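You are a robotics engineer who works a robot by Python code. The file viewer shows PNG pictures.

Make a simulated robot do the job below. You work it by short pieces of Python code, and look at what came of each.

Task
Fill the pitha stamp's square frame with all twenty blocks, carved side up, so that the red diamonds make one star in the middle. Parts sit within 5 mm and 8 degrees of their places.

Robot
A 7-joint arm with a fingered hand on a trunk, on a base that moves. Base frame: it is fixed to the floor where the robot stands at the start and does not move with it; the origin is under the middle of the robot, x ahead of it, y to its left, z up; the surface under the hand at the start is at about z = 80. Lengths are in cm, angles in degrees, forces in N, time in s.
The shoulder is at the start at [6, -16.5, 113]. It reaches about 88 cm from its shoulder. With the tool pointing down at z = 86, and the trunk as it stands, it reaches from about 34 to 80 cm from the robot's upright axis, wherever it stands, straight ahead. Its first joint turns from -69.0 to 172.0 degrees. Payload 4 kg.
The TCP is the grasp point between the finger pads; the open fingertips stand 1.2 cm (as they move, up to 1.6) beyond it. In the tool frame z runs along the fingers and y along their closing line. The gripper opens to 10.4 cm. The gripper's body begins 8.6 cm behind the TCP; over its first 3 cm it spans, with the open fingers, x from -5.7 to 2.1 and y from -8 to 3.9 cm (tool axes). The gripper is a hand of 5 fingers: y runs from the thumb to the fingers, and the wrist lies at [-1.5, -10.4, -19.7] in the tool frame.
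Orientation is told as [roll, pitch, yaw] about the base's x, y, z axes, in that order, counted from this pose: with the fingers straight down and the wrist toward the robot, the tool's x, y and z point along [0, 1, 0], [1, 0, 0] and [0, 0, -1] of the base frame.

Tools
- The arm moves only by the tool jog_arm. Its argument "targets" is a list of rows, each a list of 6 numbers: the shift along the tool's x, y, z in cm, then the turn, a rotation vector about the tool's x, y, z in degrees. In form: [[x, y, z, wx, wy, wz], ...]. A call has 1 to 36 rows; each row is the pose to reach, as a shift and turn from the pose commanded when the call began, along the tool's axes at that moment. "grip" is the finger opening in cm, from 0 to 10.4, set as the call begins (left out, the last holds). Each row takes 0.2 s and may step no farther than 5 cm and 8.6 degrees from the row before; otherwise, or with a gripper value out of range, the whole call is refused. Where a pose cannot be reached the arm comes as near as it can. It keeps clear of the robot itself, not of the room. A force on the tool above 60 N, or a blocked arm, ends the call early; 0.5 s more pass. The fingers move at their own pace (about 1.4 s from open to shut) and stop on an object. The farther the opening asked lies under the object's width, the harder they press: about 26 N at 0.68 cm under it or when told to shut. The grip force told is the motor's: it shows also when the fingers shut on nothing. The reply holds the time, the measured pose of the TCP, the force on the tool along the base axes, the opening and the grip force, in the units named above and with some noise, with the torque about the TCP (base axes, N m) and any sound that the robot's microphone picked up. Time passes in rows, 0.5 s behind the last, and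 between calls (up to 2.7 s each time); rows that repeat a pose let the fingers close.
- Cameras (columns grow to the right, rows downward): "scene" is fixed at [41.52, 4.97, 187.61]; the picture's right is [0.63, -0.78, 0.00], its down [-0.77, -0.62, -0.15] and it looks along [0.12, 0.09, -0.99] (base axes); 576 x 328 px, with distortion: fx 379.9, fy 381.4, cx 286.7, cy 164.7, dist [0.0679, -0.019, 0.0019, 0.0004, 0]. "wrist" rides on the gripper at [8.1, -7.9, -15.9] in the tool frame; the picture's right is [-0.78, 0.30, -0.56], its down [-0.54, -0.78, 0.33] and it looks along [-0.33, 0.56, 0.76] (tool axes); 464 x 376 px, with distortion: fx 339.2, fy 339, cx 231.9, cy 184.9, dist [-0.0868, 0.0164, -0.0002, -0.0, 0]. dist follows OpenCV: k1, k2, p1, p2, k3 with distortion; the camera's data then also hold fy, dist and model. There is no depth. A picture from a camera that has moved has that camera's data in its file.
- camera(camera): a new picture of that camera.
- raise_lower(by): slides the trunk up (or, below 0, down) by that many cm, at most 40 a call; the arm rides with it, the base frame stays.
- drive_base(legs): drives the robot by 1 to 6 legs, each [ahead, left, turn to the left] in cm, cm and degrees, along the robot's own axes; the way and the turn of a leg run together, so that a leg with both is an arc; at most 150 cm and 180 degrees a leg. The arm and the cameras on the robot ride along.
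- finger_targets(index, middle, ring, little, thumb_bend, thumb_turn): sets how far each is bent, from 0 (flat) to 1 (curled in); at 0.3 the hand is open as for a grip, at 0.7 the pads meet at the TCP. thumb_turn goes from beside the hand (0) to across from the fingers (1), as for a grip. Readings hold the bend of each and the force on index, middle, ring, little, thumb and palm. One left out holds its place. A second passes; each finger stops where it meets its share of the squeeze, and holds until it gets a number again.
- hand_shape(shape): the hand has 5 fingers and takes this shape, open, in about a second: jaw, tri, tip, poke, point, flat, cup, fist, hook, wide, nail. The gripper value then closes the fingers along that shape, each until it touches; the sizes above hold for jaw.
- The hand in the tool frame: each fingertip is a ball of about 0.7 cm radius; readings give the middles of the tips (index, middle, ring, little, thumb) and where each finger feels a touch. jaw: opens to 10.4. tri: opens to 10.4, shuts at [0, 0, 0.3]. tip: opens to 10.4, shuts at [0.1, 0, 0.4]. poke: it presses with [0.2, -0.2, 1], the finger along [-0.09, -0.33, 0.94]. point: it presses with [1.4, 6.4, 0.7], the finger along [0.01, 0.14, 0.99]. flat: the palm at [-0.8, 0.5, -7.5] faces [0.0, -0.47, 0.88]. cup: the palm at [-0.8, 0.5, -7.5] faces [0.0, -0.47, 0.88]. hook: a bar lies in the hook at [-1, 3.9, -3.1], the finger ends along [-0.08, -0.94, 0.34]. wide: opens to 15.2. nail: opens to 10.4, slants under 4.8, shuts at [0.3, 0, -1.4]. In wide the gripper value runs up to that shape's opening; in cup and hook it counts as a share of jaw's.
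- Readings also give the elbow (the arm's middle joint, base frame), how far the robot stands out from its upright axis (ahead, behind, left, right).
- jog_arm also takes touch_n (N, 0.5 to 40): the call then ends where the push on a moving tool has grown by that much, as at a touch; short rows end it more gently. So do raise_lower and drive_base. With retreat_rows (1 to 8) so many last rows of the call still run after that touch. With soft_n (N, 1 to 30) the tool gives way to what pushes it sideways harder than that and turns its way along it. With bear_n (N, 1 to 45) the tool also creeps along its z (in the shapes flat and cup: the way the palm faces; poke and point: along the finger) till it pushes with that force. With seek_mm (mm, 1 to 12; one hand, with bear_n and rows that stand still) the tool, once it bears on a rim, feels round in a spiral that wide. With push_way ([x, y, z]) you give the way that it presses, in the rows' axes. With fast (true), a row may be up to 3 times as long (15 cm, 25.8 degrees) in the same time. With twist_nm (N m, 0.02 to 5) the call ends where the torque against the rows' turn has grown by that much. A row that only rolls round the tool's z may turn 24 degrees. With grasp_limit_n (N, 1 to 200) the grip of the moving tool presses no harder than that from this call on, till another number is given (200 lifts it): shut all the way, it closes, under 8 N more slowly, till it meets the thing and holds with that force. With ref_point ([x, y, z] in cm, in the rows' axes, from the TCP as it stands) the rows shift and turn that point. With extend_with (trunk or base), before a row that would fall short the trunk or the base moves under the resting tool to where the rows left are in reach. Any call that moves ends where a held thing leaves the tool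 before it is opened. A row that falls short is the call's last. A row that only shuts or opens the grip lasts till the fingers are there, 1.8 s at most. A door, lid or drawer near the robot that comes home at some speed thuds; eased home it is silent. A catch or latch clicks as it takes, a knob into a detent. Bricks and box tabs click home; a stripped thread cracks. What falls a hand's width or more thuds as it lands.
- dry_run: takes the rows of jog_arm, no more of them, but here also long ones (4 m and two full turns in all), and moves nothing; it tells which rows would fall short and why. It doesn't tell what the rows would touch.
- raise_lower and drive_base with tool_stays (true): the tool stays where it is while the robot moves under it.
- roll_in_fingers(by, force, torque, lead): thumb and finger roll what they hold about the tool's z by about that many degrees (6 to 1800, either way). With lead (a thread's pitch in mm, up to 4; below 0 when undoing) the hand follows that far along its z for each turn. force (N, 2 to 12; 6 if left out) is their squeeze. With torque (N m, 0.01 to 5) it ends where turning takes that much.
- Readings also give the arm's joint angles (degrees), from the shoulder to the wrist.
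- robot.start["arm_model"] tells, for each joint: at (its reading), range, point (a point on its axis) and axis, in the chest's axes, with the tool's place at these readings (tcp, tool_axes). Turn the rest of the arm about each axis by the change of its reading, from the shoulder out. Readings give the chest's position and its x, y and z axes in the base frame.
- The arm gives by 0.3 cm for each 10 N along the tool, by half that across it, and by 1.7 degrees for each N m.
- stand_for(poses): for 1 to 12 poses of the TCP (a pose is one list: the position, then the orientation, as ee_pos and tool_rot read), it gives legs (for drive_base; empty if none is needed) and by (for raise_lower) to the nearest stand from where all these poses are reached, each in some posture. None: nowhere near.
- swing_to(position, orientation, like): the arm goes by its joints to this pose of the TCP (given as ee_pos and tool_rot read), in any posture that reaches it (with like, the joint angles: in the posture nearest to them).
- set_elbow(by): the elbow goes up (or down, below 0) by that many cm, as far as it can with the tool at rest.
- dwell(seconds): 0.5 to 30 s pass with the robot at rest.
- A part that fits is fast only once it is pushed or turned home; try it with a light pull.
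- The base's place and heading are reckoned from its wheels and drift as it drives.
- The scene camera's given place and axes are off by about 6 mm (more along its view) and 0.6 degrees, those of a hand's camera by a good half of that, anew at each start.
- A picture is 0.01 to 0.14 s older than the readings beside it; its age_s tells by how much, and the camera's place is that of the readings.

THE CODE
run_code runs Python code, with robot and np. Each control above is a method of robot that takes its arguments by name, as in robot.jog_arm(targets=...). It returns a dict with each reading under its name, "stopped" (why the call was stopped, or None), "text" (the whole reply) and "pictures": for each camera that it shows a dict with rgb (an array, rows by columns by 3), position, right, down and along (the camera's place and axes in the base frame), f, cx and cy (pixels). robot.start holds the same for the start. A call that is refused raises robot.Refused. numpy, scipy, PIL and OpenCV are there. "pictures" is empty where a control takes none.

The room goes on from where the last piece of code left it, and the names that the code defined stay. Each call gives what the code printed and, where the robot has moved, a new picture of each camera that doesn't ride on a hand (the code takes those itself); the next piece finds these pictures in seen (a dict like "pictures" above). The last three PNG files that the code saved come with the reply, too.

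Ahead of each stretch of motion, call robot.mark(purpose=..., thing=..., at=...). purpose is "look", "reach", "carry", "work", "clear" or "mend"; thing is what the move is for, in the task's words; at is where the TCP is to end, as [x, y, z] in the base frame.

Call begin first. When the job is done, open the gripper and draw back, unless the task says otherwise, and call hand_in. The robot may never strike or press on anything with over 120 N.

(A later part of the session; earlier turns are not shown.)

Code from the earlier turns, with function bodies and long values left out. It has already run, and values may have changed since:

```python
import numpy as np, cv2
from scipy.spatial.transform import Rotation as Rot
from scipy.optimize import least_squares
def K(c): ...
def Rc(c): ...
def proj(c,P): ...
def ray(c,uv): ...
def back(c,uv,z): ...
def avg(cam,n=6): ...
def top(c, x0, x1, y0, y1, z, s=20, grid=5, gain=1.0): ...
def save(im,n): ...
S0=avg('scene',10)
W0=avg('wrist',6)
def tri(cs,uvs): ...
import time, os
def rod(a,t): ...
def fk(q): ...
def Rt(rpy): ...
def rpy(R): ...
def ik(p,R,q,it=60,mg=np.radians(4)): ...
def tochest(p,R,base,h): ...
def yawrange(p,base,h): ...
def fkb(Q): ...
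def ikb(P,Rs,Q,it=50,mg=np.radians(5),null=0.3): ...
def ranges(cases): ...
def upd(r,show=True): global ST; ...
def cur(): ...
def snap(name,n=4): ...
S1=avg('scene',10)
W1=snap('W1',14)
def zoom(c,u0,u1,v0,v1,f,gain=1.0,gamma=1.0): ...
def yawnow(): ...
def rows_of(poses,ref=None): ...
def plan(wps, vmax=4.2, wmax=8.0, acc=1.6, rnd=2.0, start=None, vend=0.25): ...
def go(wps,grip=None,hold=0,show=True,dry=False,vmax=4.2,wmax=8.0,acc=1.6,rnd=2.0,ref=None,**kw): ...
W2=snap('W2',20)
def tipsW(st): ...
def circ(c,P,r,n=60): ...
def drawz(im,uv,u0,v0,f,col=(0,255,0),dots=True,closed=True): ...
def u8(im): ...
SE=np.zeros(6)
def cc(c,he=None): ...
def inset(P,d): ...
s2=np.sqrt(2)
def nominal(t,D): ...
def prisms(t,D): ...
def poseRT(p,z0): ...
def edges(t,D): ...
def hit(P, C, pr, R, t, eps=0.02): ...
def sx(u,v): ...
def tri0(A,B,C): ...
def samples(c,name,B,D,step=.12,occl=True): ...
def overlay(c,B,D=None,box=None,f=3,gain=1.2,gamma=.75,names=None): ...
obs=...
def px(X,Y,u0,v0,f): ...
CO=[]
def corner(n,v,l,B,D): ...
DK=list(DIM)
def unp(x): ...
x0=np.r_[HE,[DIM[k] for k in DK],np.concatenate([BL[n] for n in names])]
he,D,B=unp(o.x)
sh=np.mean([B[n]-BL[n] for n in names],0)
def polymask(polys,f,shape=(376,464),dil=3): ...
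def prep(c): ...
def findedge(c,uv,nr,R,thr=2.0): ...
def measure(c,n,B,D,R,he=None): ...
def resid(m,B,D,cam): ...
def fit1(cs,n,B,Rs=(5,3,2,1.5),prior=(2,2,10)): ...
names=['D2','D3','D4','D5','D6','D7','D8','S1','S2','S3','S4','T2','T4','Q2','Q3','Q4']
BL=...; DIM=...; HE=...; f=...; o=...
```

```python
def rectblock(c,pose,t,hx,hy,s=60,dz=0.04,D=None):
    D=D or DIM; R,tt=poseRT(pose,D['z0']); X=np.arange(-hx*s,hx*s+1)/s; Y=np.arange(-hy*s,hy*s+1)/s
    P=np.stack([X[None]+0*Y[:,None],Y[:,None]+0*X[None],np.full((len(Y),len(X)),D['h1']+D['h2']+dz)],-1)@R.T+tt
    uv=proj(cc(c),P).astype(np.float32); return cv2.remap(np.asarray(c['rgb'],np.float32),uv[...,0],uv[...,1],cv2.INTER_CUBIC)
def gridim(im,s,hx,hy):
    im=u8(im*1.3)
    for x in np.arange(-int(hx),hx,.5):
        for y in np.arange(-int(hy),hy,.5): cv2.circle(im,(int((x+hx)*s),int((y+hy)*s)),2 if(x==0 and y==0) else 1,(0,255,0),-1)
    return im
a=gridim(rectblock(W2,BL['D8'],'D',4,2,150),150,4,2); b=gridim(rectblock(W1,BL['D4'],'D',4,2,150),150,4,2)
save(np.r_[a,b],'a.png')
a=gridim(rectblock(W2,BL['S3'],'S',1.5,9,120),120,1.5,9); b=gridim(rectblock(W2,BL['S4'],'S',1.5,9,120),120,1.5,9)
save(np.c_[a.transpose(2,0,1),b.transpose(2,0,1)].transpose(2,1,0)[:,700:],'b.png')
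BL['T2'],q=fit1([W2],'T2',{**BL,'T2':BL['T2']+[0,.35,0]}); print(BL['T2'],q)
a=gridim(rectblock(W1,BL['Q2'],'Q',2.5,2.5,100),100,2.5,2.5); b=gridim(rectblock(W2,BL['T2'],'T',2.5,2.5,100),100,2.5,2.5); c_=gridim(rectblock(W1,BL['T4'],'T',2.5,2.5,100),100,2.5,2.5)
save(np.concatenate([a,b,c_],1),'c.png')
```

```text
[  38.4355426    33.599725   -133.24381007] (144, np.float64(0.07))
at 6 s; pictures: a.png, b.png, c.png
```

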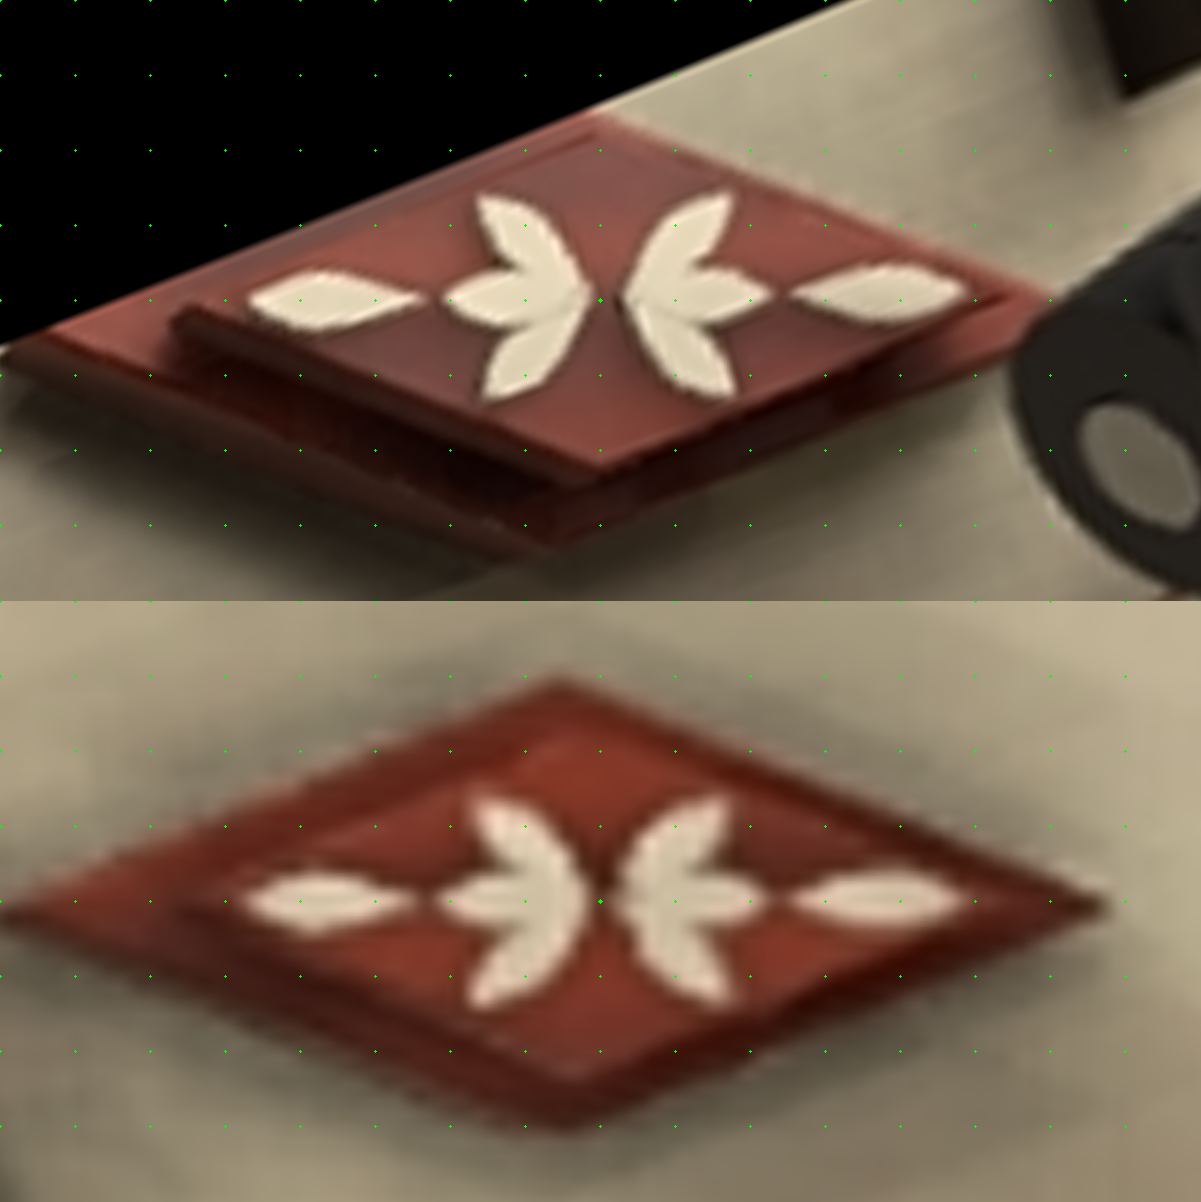

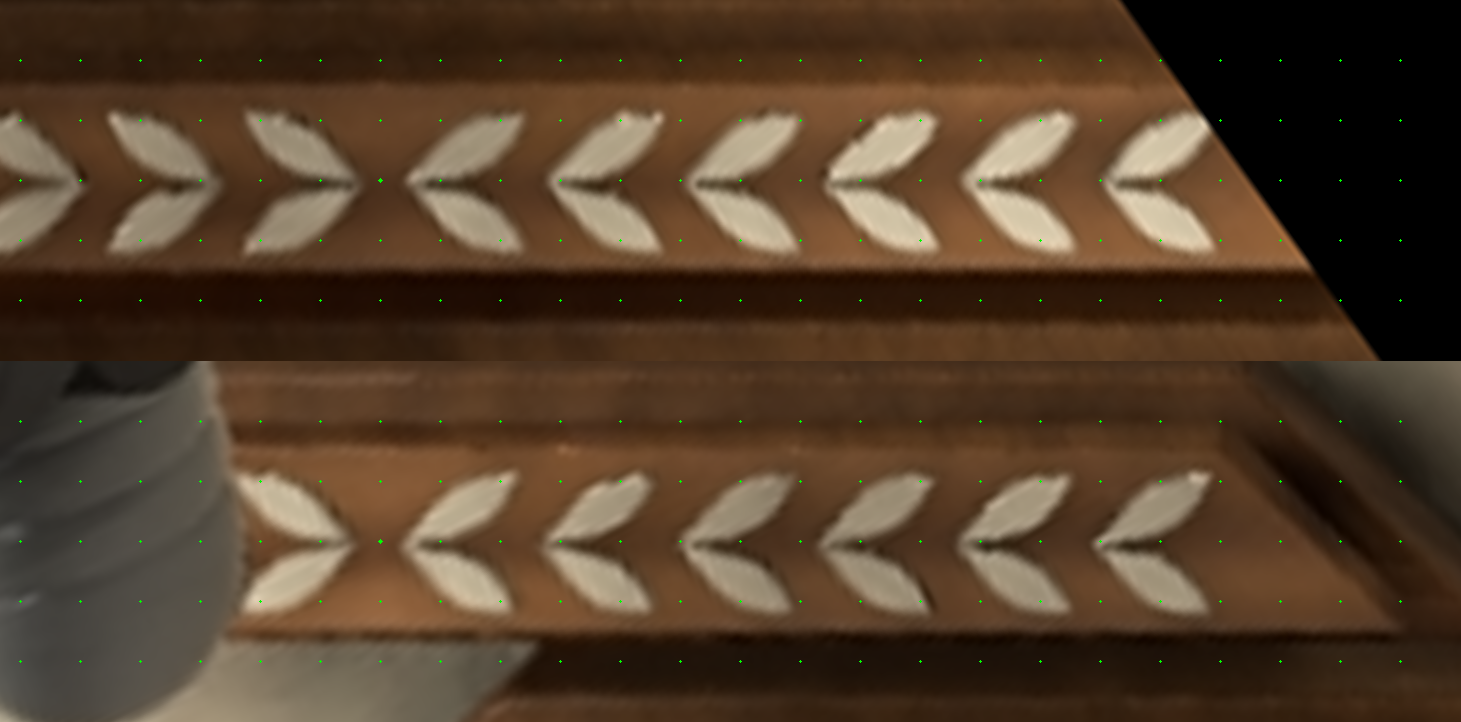

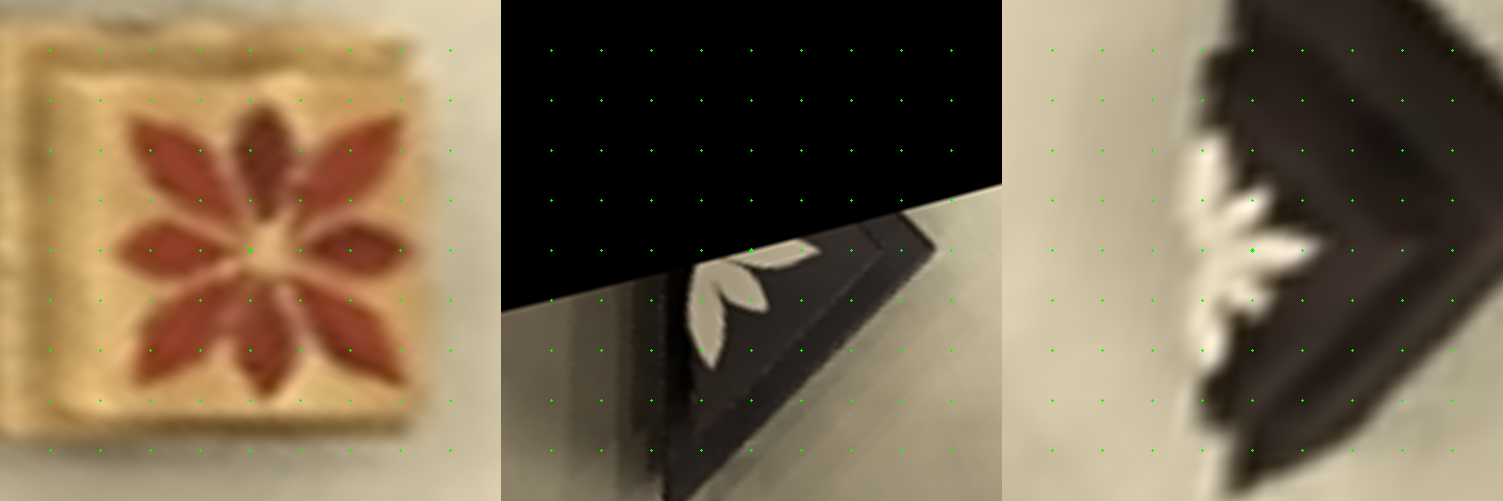

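```python
LP={'D':np.array([.1,1.13,.19,.87,.70,.19,1.2,2.42,.2,1.2]),'S':np.array([.22,1.152,.58,.95,.165,1.1]),'Q':np.array([.15,1.35,.33,.25,1.47,.3,1.2]),'T':np.array([-.55,.7,.16,.17,.62,.16,-.38,1.18,.17,1.2])}
DIM.update(hp=.07,Li=19.2,Lo=22.9,zr=82.3,zf=81.0,zt=80.3)
def leaves(t,p):
    L=[]
    if t=='D':
        for s in(1,-1): L+=[((s*p[0],0),(s*p[1],0),p[2]),((s*p[0],0),(s*p[3],p[4]),p[5]),((s*p[0],0),(s*p[3],-p[4]),p[5]),((s*p[6],0),(s*p[7],0),p[8])]
    if t=='S':
        for s in(1,-1):
            for k in range(6):
                for q in(1,-1): L+=[((0,s*(p[0]+k*p[1])),(q*p[2],s*(p[0]+k*p[1]+p[3])),p[4])]
    if t=='Q':
        for a,b in((1,1),(1,-1),(-1,1),(-1,-1)): L+=[((a*p[0],b*p[0]),(a*p[1],b*p[1]),p[2])]
        for a,b in((1,0),(0,-1),(-1,0),(0,1)): L+=[((a*p[3],b*p[3]),(a*p[4],b*p[4]),p[5])]
    if t=='T':
        L=[((p[0],0),(p[1],0),p[2])]+[((p[0],0),(p[3],s*p[4]),p[5]) for s in(1,-1)]+[((p[0],0),(p[6],s*p[7]),p[8]) for s in(1,-1)]
    return np.array([[*a,*b,w] for a,b,w in L])
TT=np.linspace(.08,.94,9)
def leafpts(t,p,tt=TT):
    L=leaves(t,p); a=L[:,None,None,:2]; d=L[:,None,None,2:4]-a; n=np.stack([-d[...,1],d[...,0]],-1)/np.linalg.norm(d,axis=-1,keepdims=True)
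    sg=np.array([1,-1.])[None,:,None,None]; T=tt[None,None,:,None]
    g=lambda T:a+d*T+n*sg*L[:,4][:,None,None,None]*np.sin(np.pi*np.clip(T,0,1)**p[-1])
    P=g(T); tg=(g(T+1e-3)-P)*sg; tg/=np.linalg.norm(tg,axis=-1,keepdims=True)
    return P.reshape(-1,2),np.stack([-tg[...,1],tg[...,0]],-1).reshape(-1,2)
TS=50
def template(t,hx,hy,s=TS):
    P,_=leafpts(t,LP[t],np.linspace(0,1,25)); P=P.reshape(-1,2,25,2); m=np.zeros((int(2*hy*s)+1,int(2*hx*s)+1),np.uint8)
    for l in P: cv2.fillPoly(m,[np.round((np.r_[l[0],l[1][::-1]]+[hx,hy])*s*16).astype(np.int32)],255,cv2.LINE_AA,4)
    return m
def goodpts(t):
    P,N=leafpts(t,LP[t]); m=template(t,9,9); ok=np.ones(len(P),bool)
    for d in(.06,.12,.17):
        q=np.round((P+N*d+9)*TS).astype(int); ok&=m[q[:,1],q[:,0]]<100
    return np.where(ok)[0]
GP={t:goodpts(t) for t in LP}
_pr=prisms;_ed=edges
def sq(L): return L/2*np.array([[1,-1],[1,1],[-1,1],[-1,-1.]])
def prisms(t,D):
    if t!='F':
        P=inset(nominal(t,D),D['dl']); return [(P,0,D['h1']),(inset(P,D['e']),D['h1'],D['h1']+D['h2'])]
    o,i=sq(D['Lo']),sq(D['Li']); z=D['z0']
    return [(o,D['zt']-z,D['zf']-z)]+[(np.array([o[k],o[(k+1)%4],i[(k+1)%4],i[k]]),D['zf']-z-.1,D['zr']-z) for k in range(4)]
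def edges(t,D):
    E=[]; z=D['z0']
    for P,za,zb in (prisms(t,D) if t!='F' else [(sq(D['Lo']),D['zt']-z,D['zr']-z),(sq(D['Li']),D['zf']-z,D['zr']-z)]):
        n=len(P)
        for i in range(n):
            a,b=P[i],P[(i+1)%n]; E+=[[[*a,zb],[*b,zb]],[[*a,za],[*b,za]],[[*a,za],[*a,zb]]]
    return np.array(E)
def inimg(c,uv,m=3):
    H,W=c['rgb'].shape[:2]; ok=(uv[:,0]>m)&(uv[:,0]<W-1-m)&(uv[:,1]>m)&(uv[:,1]<H-1-m)
    if 'mask' in c: ok[ok]&=~c['mask'][uv[ok,1].round().astype(int),uv[ok,0].round().astype(int)]
    return ok
def occluded(P,C,B,D,skip=None):
    h=np.zeros(len(P),bool)
    for k in B:
        if k==skip: continue
        R2,t2=poseRT(B[k],D['z0'])
        if np.linalg.norm(t2-P.mean(0))>25: continue
        for pr in prisms(k[0],D): h|=hit(P,C,pr,R2,t2)
    return h
def patW(n,B,D,lp,idx):
    P,N=leafpts(n[0],lp[n[0]]); R,t=poseRT(B[n],D['z0']); return np.c_[P[idx],np.full(len(idx),D['h1']+D['h2']+D['hp'])]@R.T+t, np.c_[N[idx],np.zeros(len(idx))]@R.T
def measure_pat(c,n,B,D,R):
    if n[0]=='F': return None
    k=cc(c); idx=GP[n[0]]; P,N=patW(n,B,D,LP,idx); uv=proj(k,P); ok=inimg(c,uv)
    if ok.sum()<4: return None
    ok&=~occluded(P,k['position'],B,D,n)
    Rb=poseRT(B[n],D['z0'])[0]; tg=proj(k,P+np.cross(Rb[:,2],N)*1e-3)-uv; nr=np.c_[-tg[:,1],tg[:,0]]; nr/=np.linalg.norm(nr,axis=1,keepdims=True)
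    nr*=np.sign(((proj(k,P+N*1e-3)-uv)*nr).sum(1))[:,None]
    idx,uv,nr=idx[ok],uv[ok],nr[ok]
    if len(idx)<4: return None
    s=np.arange(-R-1,R+1.01,.25); Q=(uv[:,None]+nr[:,None]*s[None,:,None]).astype(np.float32)
    pr=cv2.remap(np.asarray(c['rgb'][...,1],np.float32),Q[...,0],Q[...,1],cv2.INTER_CUBIC)
    g=(pr[:,:-4]-pr[:,4:])*(-1 if n[0]=='Q' else 1); s=s[2:-2]
    pk=(g[:,1:-1]>=g[:,:-2])&(g[:,1:-1]>g[:,2:])&(g[:,1:-1]>0); sc=np.where(pk,g[:,1:-1]*np.exp(-.5*(s[1:-1]/R)**2),0)
    j=sc.argmax(1)+1; i=np.arange(len(uv)); a,b,d=g[i,j-1],g[i,j],g[i,j+1]
    off=s[j]+.25*np.clip(.5*(a-d)/(a-2*b+d-1e-9),-1,1); k=(sc.max(1)>0)&(b>7)
    return dict(c=c,n=n,pat=True,idx=idx[k],uv=(uv+nr*off[:,None])[k],nr=nr[k],w=np.clip(b[k]/20,0,1))
def resid(m,B,D,cam,lp=None):
    if m.get('pat'): P=patW(m['n'],B,D,lp or LP,m['idx'])[0]
    else:
        E=edges(m['n'][0],D); R,t=poseRT(B[m['n']],D['z0']); fr=m['fr'][:,None]; P=(E[m['idx'],0]*(1-fr)+E[m['idx'],1]*fr)@R.T+t
    return ((proj(cam,P)-m['uv'])*m['nr']).sum(1)*m['w']
HX={'D':(2.7,1.1),'S':(.75,7.3),'Q':(1.6,1.6),'T':(1.0,1.5)}
def coarse(c,n,B,rng=.8,dys=(-8,-4,0,4,8),s=20):
    t=n[0]; hx,hy=HX[t]; T=cv2.GaussianBlur(template(t,hx,hy,s).astype(np.float32),(0,0),1.2)*(-1 if t=='Q' else 1); best=(-9,None)
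    if t=='S': dys=np.array(dys)/3
    pm=np.zeros(T.shape,np.uint8); cv2.fillPoly(pm,[np.round((prisms(t,DIM)[1][0]+[hx,hy])*s).astype(np.int32)],1); pm=pm.astype(np.float32)
    c2=dict(c); c2['rgb']=np.dstack([np.asarray(c['rgb'],np.float32)[...,1],1.0-(c['mask'] if 'mask' in c else 0)*np.ones(c['rgb'].shape[:2]),np.zeros(c['rgb'].shape[:2])]).astype(np.float32)
    for dy in dys:
        p=B[n].copy(); p[2]+=dy; im=rectblock(c2,p,t,hx+rng,hy+rng,s,DIM['hp']); V=(im[...,1]>.9).astype(np.float32); I=im[...,0]*V
        x=lambda A,Bk:cv2.matchTemplate(np.ascontiguousarray(A),Bk.astype(np.float32),cv2.TM_CCORR).astype(float)
        N=x(V,pm)+1e-3; sI=x(I,pm); sT=x(V,T*pm); ncc=(x(I,T*pm)-sI*sT/N)/np.sqrt(np.maximum(x(I*I,pm)-sI**2/N,1)*np.maximum(x(V,T*T*pm)-sT**2/N,1))
        ncc=np.where(N>.2*pm.sum(),ncc*(N/pm.sum())**.1,-1); j,i=np.unravel_index(ncc.argmax(),ncc.shape)
        if ncc[j,i]>best[0]:
            R=poseRT(p,DIM['z0'])[0]; d=R@[i/s-rng,j/s-rng,0]; p=p.copy(); p[:2]+=d[:2]; best=(ncc[j,i],p)
    return best
def fit1(cs,n,B,Rs=(2.5,1.5,1.5),prior=None,pat=True):
    B=dict(B); p0=B[n].copy(); prior=np.array(prior if prior is not None else [2,2,10,1,5,5][:len(p0)])
    for R in Rs:
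        ms=[m for c in cs for m in (measure(c,n,B,DIM,R),measure_pat(c,n,B,DIM,R) if pat else None) if m and len(m['w'])>3]
        if not ms: return p0,None
        cams=[cc(m['c']) for m in ms]
        o=least_squares(lambda x:np.r_[np.concatenate([resid(m,{n:x},DIM,k) for m,k in zip(ms,cams)]),(x-p0)/prior*1.5],B[n],loss='cauchy',f_scale=R/4); B[n]=o.x
    return B[n],(len(o.fun),float(np.median(np.abs(o.fun)).round(2)))
def overlay(c,B,D=None,box=None,f=3,gain=1.2,gamma=.75,names=None):
    D=D or DIM; H,W=c['rgb'].shape[:2]; u0,u1,v0,v1=box or (0,W,0,H); im=u8(zoom(c,u0,u1,v0,v1,f,gain,gamma)); c2=cc(c)
    for k in names or B:
        drawz(im,samples(c2,k,B,D,.2)[2],u0,v0,f)
        if k[0]!='F':
            uv=proj(c2,patW(k,B,D,LP,GP[k[0]][::2])[0]); drawz(im,uv[inimg(c,uv)],u0,v0,f,(0,120,255))
    return im
for n in BL:
    b=max([coarse(c,n,BL)+(i,) for i,c in enumerate((W1,W2))],key=lambda x:x[0])
    if b[0]>.5:
        BL[n]=b[1]; BL[n],q=fit1([W1,W2],n,BL); print(n,round(b[0],2),b[2],BL[n].round(2),q)
    else: print(n,'--',b[0])
# scene camera from the blocks
good=['D2','D3','D4','D5','D6','D7','D8','S1','S2','S3','S4','Q2','T2']
SE=np.zeros(6); B0=dict(BL); z=DIM['z0']+2.05; uvs={}
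for n in BL:
    b=coarse(S0,n,BL,rng=1.2 if n[0]!='S' else 1.0); uvs[n]=(proj(S0,[b[1][0],b[1][1],z]),b)
o=least_squares(lambda x:np.r_[np.concatenate([proj(cc(S0,x),[BL[n][0],BL[n][1],z])-uvs[n][0] for n in good])*4,x[:3]/[.6,.6,1],x[3:]/.6],np.zeros(6),loss='soft_l1'); SE=o.x; print(SE.round(2),(o.fun/4).round(1))
for n in('D1','Q1','T1','T3'):
    BL[n]=coarse(S0,n,BL)[1]; BL[n],q=fit1([S0],n,BL,Rs=(1.2,1)); print(n,BL[n].round(2),q)
BL['F']=np.array([56.1,-16.5,7.2])
W0['mask']=W1['mask']
save(overlay(W0,BL,names=['F'],box=(0,260,120,376),f=5,gain=1.8),'a.png'); save(overlay(S1,BL,names=['F'],box=(310,450,165,300),f=8,gain=1.8),'b.png'); save(overlay(S0,BL,box=(160,360,30,220),f=7),'c.png')
```

```text
D1 -- 0.17342965139536068
D2 0.95 0 [67.84 33.41 45.12] (529, 0.13)
D3 0.87 1 [59.41 33.46 45.68] (450, 0.13)
D4 0.95 0 [59.38 25.65 32.8 ] (925, 0.13)
D5 0.96 0 [59.32 17.84 25.37] (487, 0.1)
D6 0.96 0 [67.75 17.8  24.61] (756, 0.1)
D7 0.93 0 [76.17 17.74 35.06] (890, 0.12)
D8 0.88 1 [ 39.13  24.94 -50.1 ] (383, 0.14)
Q1 -- -0.19250341658759204
Q2 0.96 0 [76.86 32.26  9.18] (469, 0.13)
Q3 0.93 0 [84.58 25.51 34.87] (520, 0.17)
Q4 0.94 0 [84.56 17.7  35.58] (868, 0.16)
T1 -- -1.0
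T2 0.87 1 [  38.43   33.6  -133.23] (163, 0.07)
T3 -- 0.21535056449750703
T4 0.96 0 [  84.68   33.32 -139.17] (356, 0.08)
S1 0.88 0 [53.63 24.92 -0.38] (847, 0.15)
S2 0.83 1 [50.39 35.6  -0.28] (618, 0.2)
S3 0.84 1 [47.59 32.6  -0.31] (720, 0.15)
code16:69: RuntimeWarning: invalid value encountered in divide
  Rb=poseRT(B[n],D['z0'])[0]; tg=proj(k,P+np.cross(Rb[:,2],N)*1e-3)-uv; nr=np.c_[-tg[:,1],tg[:,0]]; nr/=np.linalg.norm(nr,axis=1,keepdims=True)
S4 0.81 1 [44.79 24.73 -0.09] (582, 0.13)
[ 0.12 -0.06 -0.68 -0.07 -0.35  0.2 ] [-0.  -0.   0.   0.   0.1  0.  -0.1 -0.   0.1 -0.1  0.1 -0.1  0.   0.1
  0.1  0.   0.1  0.   0.  -0.1 -0.1  0.1 -0.1  0.1 -0.  -0.2  0.1 -0.
 -0.2 -0.  -0.1  0.1]
D1 [76.27 41.18 28.52] (250, 0.11)
Q1 [59.46 41.25 44.22] (245, 0.11)
T1 [38.32 39.95 60.27] (166, 0.1)
T3 [ 38.56  18.2  -66.34] (175, 0.07)
at 6 s; pictures: a.png, b.png, c.png
```

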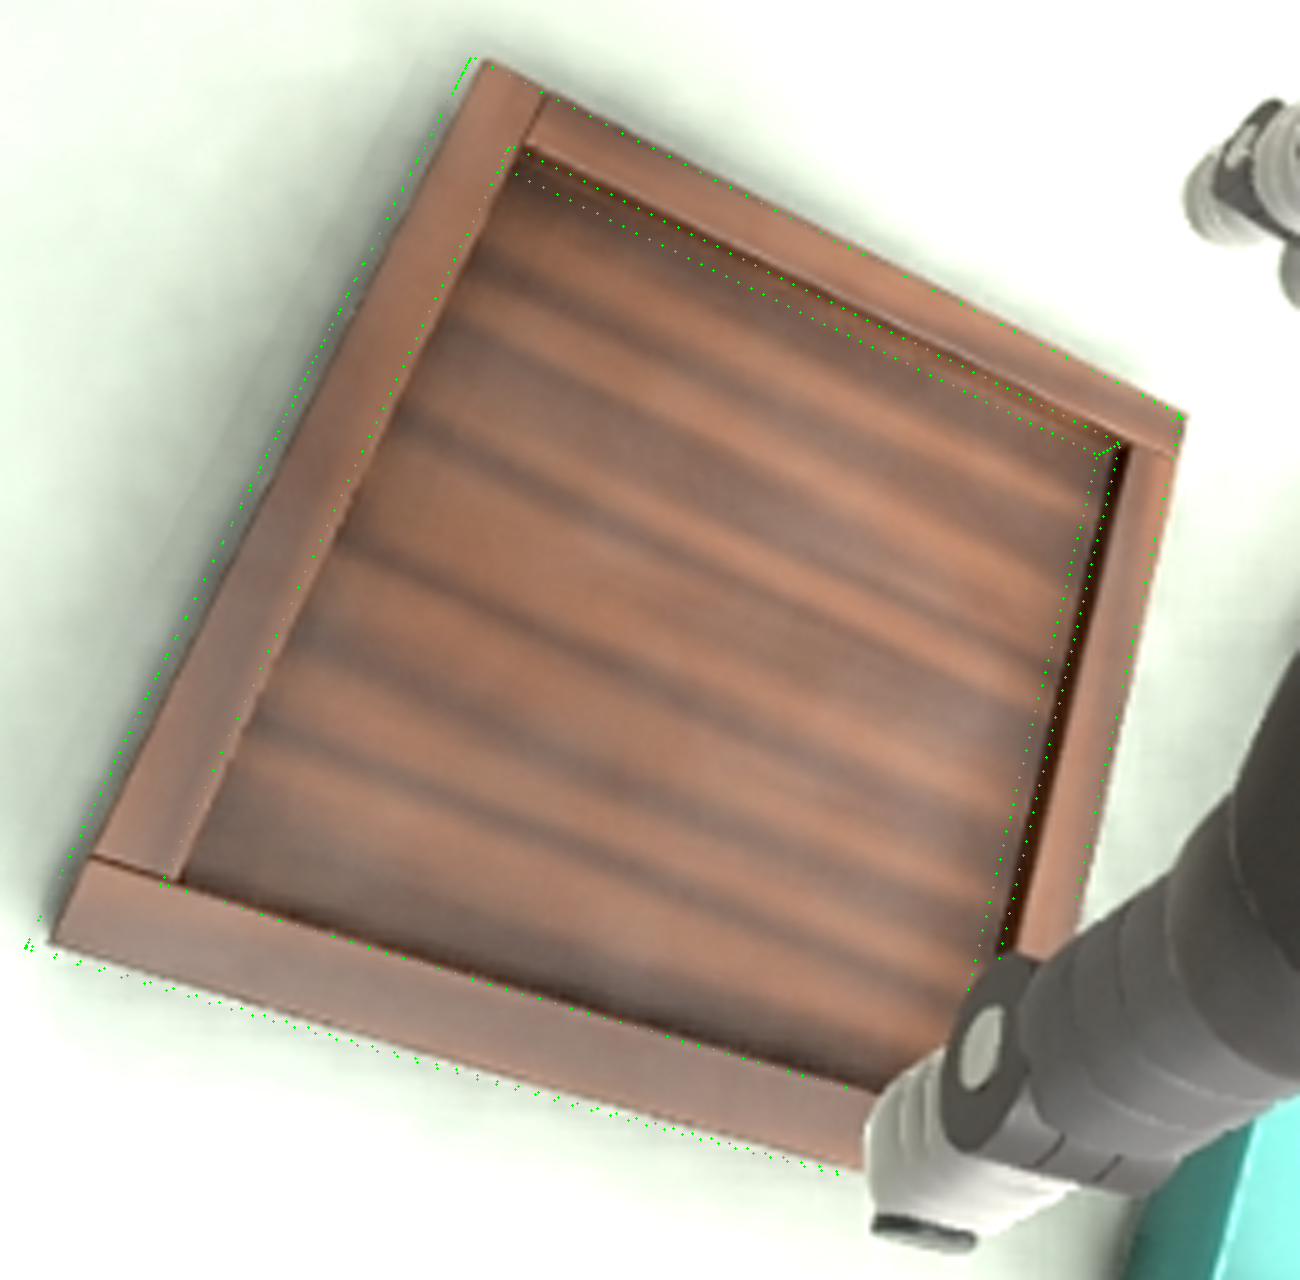

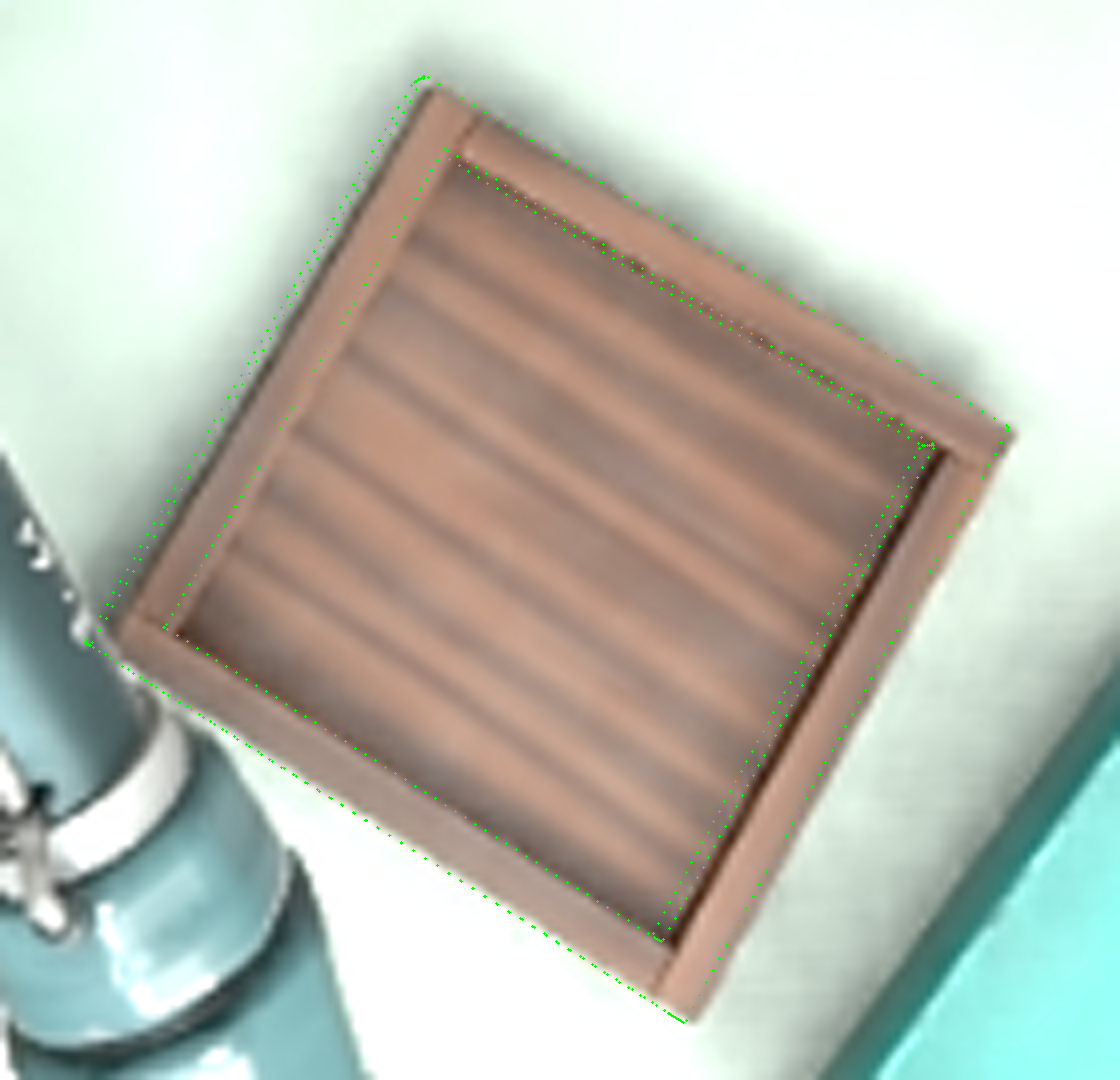

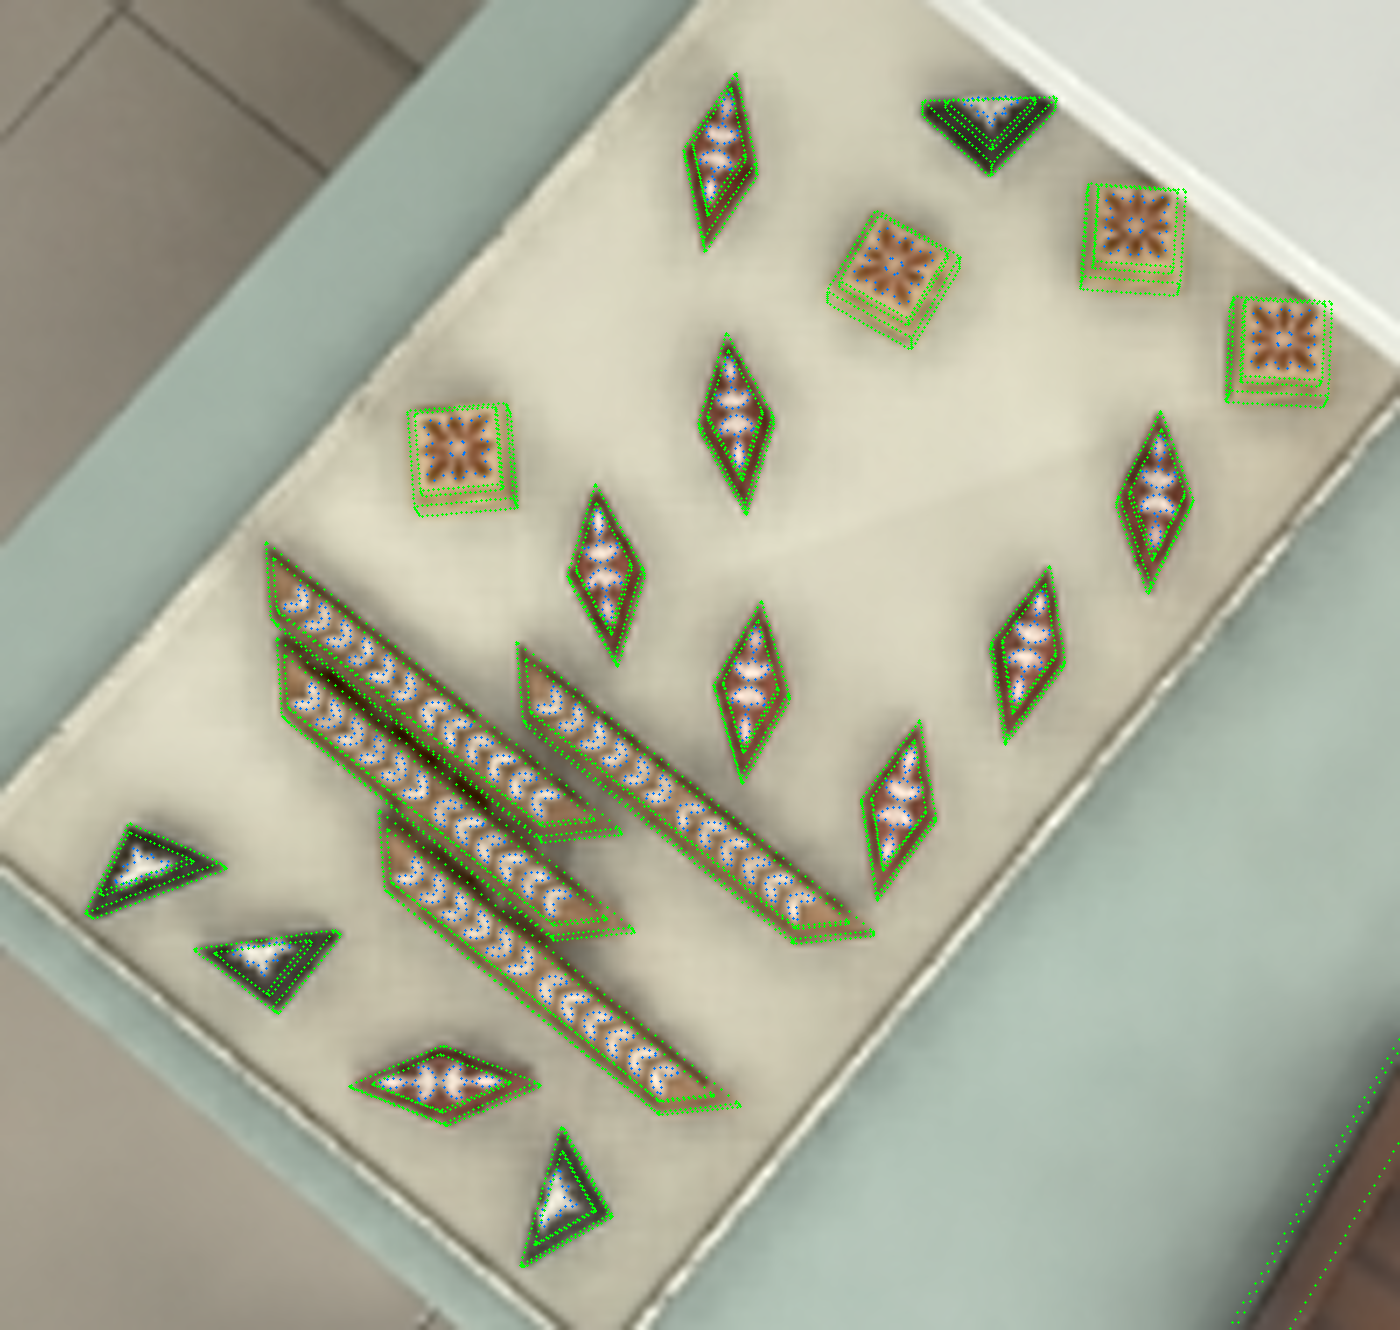

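```python
import warnings; warnings.filterwarnings('ignore')
from scipy.sparse import lil_matrix
def poseRT(p,D):
    if len(p)==3: return rod([0,0,1],np.radians(p[2])),np.array([p[0],p[1],D['z0'] if p[1]>5 else D['zf']])
    return Rot.from_euler('xyz',[p[4],p[5],p[2]],degrees=True).as_matrix(),np.array([p[0],p[1],p[3]])
def prisms(t,D):
    if t!='F':
        P=inset(nominal(t,D),D['dl']); return [(P,0,D['h1']),(inset(P,D['e']),D['h1'],D['h1']+D['h2'])]
    o,i=sq(D['Lo']),sq(D['Li']); z=D['zf']
    return [(o,D['zt']-z,0)]+[(np.array([o[k],o[(k+1)%4],i[(k+1)%4],i[k]]),-.1,D['zr']-z) for k in range(4)]
_ec={}
def edges(t,D):
    key=(t,)+tuple(D.values())
    if key in _ec: return _ec[key]
    E=[]; z=D['zf']
    for P,za,zb in (prisms(t,D) if t!='F' else [(sq(D['Lo']),D['zt']-z,D['zr']-z),(sq(D['Li']),0,D['zr']-z)]):
        n=len(P)
        for i in range(n):
            a,b=P[i],P[(i+1)%n]; E+=[[[*a,zb],[*b,zb]],[[*a,za],[*b,za]],[[*a,za],[*a,zb]]]
    if len(_ec)>500:_ec.clear()
    _ec[key]=np.array(E); return _ec[key]
def occluded(P,C,B,D,skip=None):
    h=np.zeros(len(P),bool)
    for k in B:
        if k==skip: continue
        R2,t2=poseRT(B[k],D)
        if np.linalg.norm(t2-P,axis=1).min()>(18 if k[0] in 'SF' else 11): continue
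        for pr in prisms(k[0],D): h|=hit(P,C,pr,R2,t2)
    return h
def samples(c,name,B,D,step=.12):
    E=edges(name[0],D); R,t=poseRT(B[name],D); idx=[];fr=[]
    for i,(a,b) in enumerate(E):
        L=np.linalg.norm(b-a); n=int(max(2,min(L/step,80))); f=np.linspace(min(.15/L,.3),1-min(.15/L,.3),n); idx+=[i]*n; fr+=list(f)
    idx=np.array(idx);fr=np.array(fr); P=(E[idx,0]*(1-fr[:,None])+E[idx,1]*fr[:,None])@R.T+t
    uv=proj(c,P); ok=inimg(c,uv)
    if ok.any(): ok[ok]&=~occluded(P[ok],c['position'],B,D)
    dv=proj(c,P+(E[idx,1]-E[idx,0])@R.T*1e-3)-uv; dv/=np.linalg.norm(dv,axis=1,keepdims=True)+1e-12
    return idx[ok],fr[ok],uv[ok],np.c_[-dv[ok,1],dv[ok,0]]
_lc={}
def leafc(t,p):
    key=(t,)+tuple(p)
    if key not in _lc:
        if len(_lc)>500:_lc.clear()
        _lc[key]=leafpts(t,p)
    return _lc[key]
def patW(n,B,D,lp,idx):
    P,N=leafc(n[0],lp[n[0]]); R,t=poseRT(B[n],D); return np.c_[P[idx],np.full(len(idx),D['h1']+D['h2']+D['hp'])]@R.T+t, np.c_[N[idx],np.zeros(len(idx))]@R.T
def measure_pat(c,n,B,D,R):
    if n[0]=='F': return None
    k=cc(c); idx=GP[n[0]]; P,N=patW(n,B,D,LP,idx); uv=proj(k,P); ok=inimg(c,uv)
    if ok.sum()<4: return None
    ok&=~occluded(P,k['position'],B,D,n)
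    idx,uv,P,N=idx[ok],uv[ok],P[ok],N[ok]
    if len(idx)<4: return None
    Rb=poseRT(B[n],D)[0]; tg=proj(k,P+np.cross(Rb[:,2],N)*1e-3)-uv; nr=np.c_[-tg[:,1],tg[:,0]]; nr/=np.linalg.norm(nr,axis=1,keepdims=True)
    nr*=np.sign(((proj(k,P+N*1e-3)-uv)*nr).sum(1))[:,None]
    s=np.arange(-R-1,R+1.01,.25); Q=(uv[:,None]+nr[:,None]*s[None,:,None]).astype(np.float32)
    pr=cv2.remap(np.ascontiguousarray(c['rgb'][...,1],np.float32),Q[...,0],Q[...,1],cv2.INTER_CUBIC)
    g=(pr[:,:-4]-pr[:,4:])*(-1 if n[0]=='Q' else 1); s=s[2:-2]
    pk=(g[:,1:-1]>=g[:,:-2])&(g[:,1:-1]>g[:,2:])&(g[:,1:-1]>0); sc=np.where(pk,g[:,1:-1]*np.exp(-.5*(s[1:-1]/R)**2),0)
    j=sc.argmax(1)+1; i=np.arange(len(uv)); a,b,d=g[i,j-1],g[i,j],g[i,j+1]
    off=s[j]+.25*np.clip(.5*(a-d)/(a-2*b+d-1e-9),-1,1); k=(sc.max(1)>0)&(b>7)
    return dict(c=c,n=n,pat=True,idx=idx[k],uv=(uv+nr*off[:,None])[k],nr=nr[k],w=np.clip(b[k]/20,0,1))
def mpts(m,B,D,lp=None):
    if m.get('pat'): return patW(m['n'],B,D,lp or LP,m['idx'])[0]
    E=edges(m['n'][0],D); R,t=poseRT(B[m['n']],D); fr=m['fr'][:,None]; return (E[m['idx'],0]*(1-fr)+E[m['idx'],1]*fr)@R.T+t
def resid(m,B,D,cam,lp=None): return ((proj(cam,mpts(m,B,D,lp))-m['uv'])*m['nr']).sum(1)*m['w']
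def Rc(c):
    if '_R' in c and c['_R'][0] is c['right']: return c['_R'][1]
    M=np.array([c['right'],c['down'],c['along']],float); U,_,V=np.linalg.svd(M); c['_R']=(c['right'],U@V); return c['_R'][1]
def cc(c,he=None,dv=None):
    if he is None: he=HE if c['f']<350 else SE
    R=Rc(c); d=dict(c); p=c['position']+R.T@he[:3]
    R2=Rot.from_rotvec(np.radians(he[3:])).as_matrix()@R
    dv=c.get('dv') if dv is None else dv
    if dv is not None:   # per-picture correction, in base axes, about the TCP
        o=np.array(c['st']['ee_pos']); Q=Rot.from_rotvec(np.radians(dv[3:])).as_matrix(); p=o+Q@(p-o)+dv[:3]; R2=R2@Q.T
    d['position']=p; d['right'],d['down'],d['along']=R2; d['_R']=(d['right'],R2); return d
def rectblock(c,pose,t,hx,hy,s=60,dz=0.04,D=None):
    D=D or DIM; R,tt=poseRT(pose,D); X=np.arange(-round(hx*s),round(hx*s)+1)/s; Y=np.arange(-round(hy*s),round(hy*s)+1)/s
    P=np.stack([X[None]+0*Y[:,None],Y[:,None]+0*X[None],np.full((len(Y),len(X)),D['h1']+D['h2']+dz)],-1)@R.T+tt
    uv=proj(cc(c),P).astype(np.float32); return cv2.remap(np.asarray(c['rgb'],np.float32),uv[...,0],uv[...,1],cv2.INTER_CUBIC)
def coarse(c,n,B,rng=.5,dys=(-8,-4,0,4,8),s=20):
    t=n[0]; hx,hy=HX[t]; T=cv2.GaussianBlur(template(t,hx,hy,s).astype(np.float32),(0,0),1.2)*(-1 if t=='Q' else 1); best=(-9,None)
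    if t=='S': dys=np.array(dys)/3
    pm=np.zeros(T.shape,np.uint8); cv2.fillPoly(pm,[np.round((prisms(t,DIM)[1][0]+[hx,hy])*s).astype(np.int32)],1); pm=pm.astype(np.float32)
    c2=dict(c); c2['rgb']=np.dstack([np.asarray(c['rgb'],np.float32)[...,1],1.0-(c['mask'] if 'mask' in c else 0)*np.ones(c['rgb'].shape[:2]),np.zeros(c['rgb'].shape[:2])]).astype(np.float32)
    for dy in dys:
        p=B[n].copy(); p[2]+=dy; im=rectblock(c2,p,t,hx+rng,hy+rng,s,DIM['hp']); V=(im[...,1]>.9).astype(np.float32); I=im[...,0]*V
        x=lambda A,Bk:cv2.matchTemplate(np.ascontiguousarray(A),Bk.astype(np.float32),cv2.TM_CCORR).astype(float)
        N=x(V,pm)+1e-3; sI=x(I,pm); sT=x(V,T*pm); ncc=(x(I,T*pm)-sI*sT/N)/np.sqrt(np.maximum(x(I*I,pm)-sI**2/N,1)*np.maximum(x(V,T*T*pm)-sT**2/N,1))
        ncc=np.where(N>.2*pm.sum(),ncc*(np.abs(N)/pm.sum())**.1,-1); j,i=np.unravel_index(ncc.argmax(),ncc.shape)
        if ncc[j,i]>best[0]:
            R=poseRT(p,DIM)[0]; d=R@[i/s-rng,j/s-rng,0]; p=p.copy(); p[:2]+=d[:2]; best=(float(ncc[j,i]),p)
    return best
# joint fit. views: list of (picture, names in it); G: all poses by key
TIPOBS=obs
def ba(views,G,Rs=(2,1.5),dims=(),lps=(),he=True,se=False,dvp=(.03,.05),nfev=8,verbose=True):
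    global HE,SE
    for R in Rs:
        ms=[]
        for vi,(c,ns) in enumerate(views):
            Bv={n:G[n] for n in ns}
            for n in ns:
                for m in (measure(c,n,Bv,DIM,R if c['f']<350 else min(R,1.2)),measure_pat(c,n,Bv,DIM,R) if c['f']<350 else None):
                    if m and len(m['w'])>3: m['vi']=vi; m['w']=m['w']*(.6 if c['f']>350 else 1); ms.append(m)
        ns=sorted({m['n'] for m in ms}); x0=[];sl={};sg=[];mu=[]
        def add(k,v,s,m=None):
            v=np.atleast_1d(np.array(v,float)); sl[k]=slice(len(x0),len(x0)+len(v)); x0.extend(v); sg.extend(np.broadcast_to(s,v.shape)); mu.extend(v if m is None else m)
        if he: add('he',HE,[.3]*3+[.35]*3,np.zeros(6))
        if se: add('se',SE,[.6,.6,1]+[.6]*3,np.zeros(6))
        for k in dims: add(k,DIM[k],.5)
        for k in lps: add('lp'+k,LP[k],.05)
        for n in ns: add('b'+n,G[n],[1,1,5,1,5,5][:len(G[n])])
        for vi,(c,_) in enumerate(views):
            if c['f']<350 and dvp: add(('v',vi),c.get('dv',np.zeros(6)),np.array([dvp[0]]*3+[dvp[1]]*3)*c.get('loose',1),np.zeros(6))
        x0=np.array(x0);sg=np.array(sg);mu=np.array(mu)
        def un(x):
            D=dict(DIM); D.update({k:float(x[sl[k]][0]) for k in dims}); lp=dict(LP); lp.update({k:x[sl['lp'+k]].copy() for k in lps})
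            return (x[sl['he']].copy() if he else HE),(x[sl['se']].copy() if se else SE),D,lp,{n:x[sl['b'+n]].copy() for n in ns}
        def f(x):
            h,s_,D,lp,B=un(x); cams=[cc(c,h if c['f']<350 else s_,x[sl[('v',vi)]] if ('v',vi) in sl else None) for vi,(c,_) in enumerate(views)]
            r=np.concatenate([resid(m,B,D,cams[m['vi']],lp) for m in ms]); r=np.sign(r)*.4*np.sqrt(np.log1p((r/.4)**2))
            return np.r_[r,(x-mu)/sg*1.5,np.concatenate([proj(cc(c,h,np.zeros(6)),tipsW(c['st'])[i])-uv for c,i,uv in TIPOBS])*1.5]
        nr=sum(len(m['w']) for m in ms); S=lil_matrix((nr+len(x0)+2*len(TIPOBS),len(x0)),dtype=bool); i=0
        for m in ms:
            j=i+len(m['w'])
            for k in ['he' if m['c']['f']<350 else 'se','b'+m['n'],('v',m['vi'])]+list(dims)+(['lp'+m['n'][0]] if m.get('pat') else []):
                if k in sl: S[i:j,sl[k]]=True
            i=j
        for k in range(len(x0)): S[nr+k,k]=True
        if he: S[nr+len(x0):,sl['he']]=True
        from scipy.optimize._numdiff import approx_derivative,group_columns
        S=S.tocsr(); gr=group_columns(S); x=x0.copy()
        for it in range(nfev):
            r=f(x); J=approx_derivative(f,x,method='2-point',abs_step=1e-5,f0=r,sparsity=(S,gr)); H=(J.T@J).toarray(); dx=-np.linalg.solve(H,J.T@r); a=1.
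            while a>.1 and (f(x+a*dx)**2).sum()>(r**2).sum(): a/=2
            x+=a*dx
            if np.abs(a*dx).max()<2e-3: break
        HE,SE,D,lp,B=un(x); DIM.update(D); LP.update(lp); G.update(B)
        for vi,(c,_) in enumerate(views):
            if ('v',vi) in sl: c['dv']=x[sl[('v',vi)]].copy()
        if verbose: print('HE',HE.round(2),'SE',SE.round(2),{k:round(DIM[k],3) for k in dims},'med',np.median(np.abs(r[:nr])).round(3),'tips',(r[nr+len(x0):]/1.5).round(1))
    return np.sqrt(np.diag(np.linalg.inv(H)))*1.5,sl
ps=[robot.camera(camera='wrist')['pictures']['wrist'] for _ in range(6)]
print(np.array([np.r_[p['position'],p['right']] for p in ps]))
DIM.update(zr=82.1,zf=81.2,zt=80.5,Li=19.2,Lo=22.8); BL['F']=np.array([56.15,-16.85,7.0])
W0['loose']=10
BL['F'],q=fit1([S1],'F',BL,Rs=(2,1.2)); print(BL['F'],q)
allb=[n for n in BL if n!='F']
t=time.time()
sd,sl=ba([(W1,list(BL)),(W2,allb),(S0,allb),(S1,['F']),(W0,['F'])],BL,Rs=(2.5,1.5,1.5),dims=list(DIM),lps='DSQT',se=True)
print(time.time()-t,BL['F'],W0['dv'].round(2),W1['dv'].round(2),W2['dv'].round(2),{k:v.round(2) for k,v in LP.items()},sd[:26].round(2))
save(overlay(W0,BL,names=['F'],box=(0,260,120,376),f=5,gain=1.8),'a.png'); save(overlay(W2,BL,box=(0,340,0,376),f=4),'b.png')
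```

```text
[[ 37.63    33.21   102.4      0.2959  -0.7776   0.5549]
 [ 37.63    33.21   102.4      0.2959  -0.7776   0.5549]
 [ 37.63    33.21   102.4      0.2959  -0.7776   0.5549]
 [ 37.63    33.21   102.4      0.2959  -0.7776   0.5549]
 [ 37.63    33.21   102.4      0.2959  -0.7776   0.5549]
 [ 37.63    33.21   102.4      0.2959  -0.7776   0.5549]]
[ 56.26457805 -16.94111578   7.35207631] (929, 0.11)
HE [ 0.13  0.41  0.17  0.07  0.21 -0.12] SE [ 0.15 -0.01 -0.62 -0.07 -0.36  0.17] {'a': 4.195, 'dl': 0.053, 'e': 0.388, 'h1': 1.339, 'h2': 0.696, 'w': 2.419, 'z0': 80.733, 'hp': 0.103, 'Li': 19.312, 'Lo': 22.745, 'zr': 82.38, 'zf': 81.28, 'zt': 80.312} med 0.09 tips [ 1.3 -0.2  0.4 -0.1 -0.9 -0.8 -1.   1.4]
HE [ 0.13  0.41  0.18  0.08  0.21 -0.12] SE [ 0.18 -0.02 -0.57 -0.06 -0.35  0.18] {'a': 4.196, 'dl': 0.053, 'e': 0.388, 'h1': 1.337, 'h2': 0.697, 'w': 2.418, 'z0': 80.726, 'hp': 0.103, 'Li': 19.312, 'Lo': 22.757, 'zr': 82.397, 'zf': 81.305, 'zt': 80.324} med 0.086 tips [ 1.3 -0.2  0.4 -0.  -0.9 -0.9 -1.   1.4]
HE [ 0.13  0.41  0.18  0.08  0.2  -0.12] SE [ 0.18 -0.02 -0.55 -0.05 -0.35  0.19] {'a': 4.197, 'dl': 0.053, 'e': 0.388, 'h1': 1.335, 'h2': 0.699, 'w': 2.418, 'z0': 80.724, 'hp': 0.103, 'Li': 19.305, 'Lo': 22.754, 'zr': 82.412, 'zf': 81.321, 'zt': 80.343} med 0.085 tips [ 1.3 -0.2  0.4 -0.  -0.9 -0.9 -1.   1.4]
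19.1038658618927 [ 56.1604094  -16.92967905   7.36192846] [-0.05 -0.02  0.01 -0.23  0.14  0.03] [0.   0.01 0.   0.   0.   0.  ] [-0.   -0.01 -0.    0.   -0.01 -0.  ] {'D': array([0.07, 1.14, 0.18, 0.89, 0.69, 0.18, 1.16, 2.44, 0.18, 1.19]), 'S': array([0.2 , 1.15, 0.57, 0.99, 0.18, 1.12]), 'Q': array([0.16, 1.37, 0.31, 0.25, 1.51, 0.3 , 1.21]), 'T': array([-0.53,  0.7 ,  0.18,  0.18,  0.62,  0.17, -0.38,  1.2 ,  0.18,
        1.21])} [0.04 0.06 0.14 0.14 0.09 0.11 0.51 0.49 0.35 0.26 0.27 0.18 0.01 0.01
 0.01 0.02 0.02 0.02 0.12 0.01 0.1  0.12 0.2  0.2  0.25 0.02]
at 6 s; pictures: a.png, b.png
```

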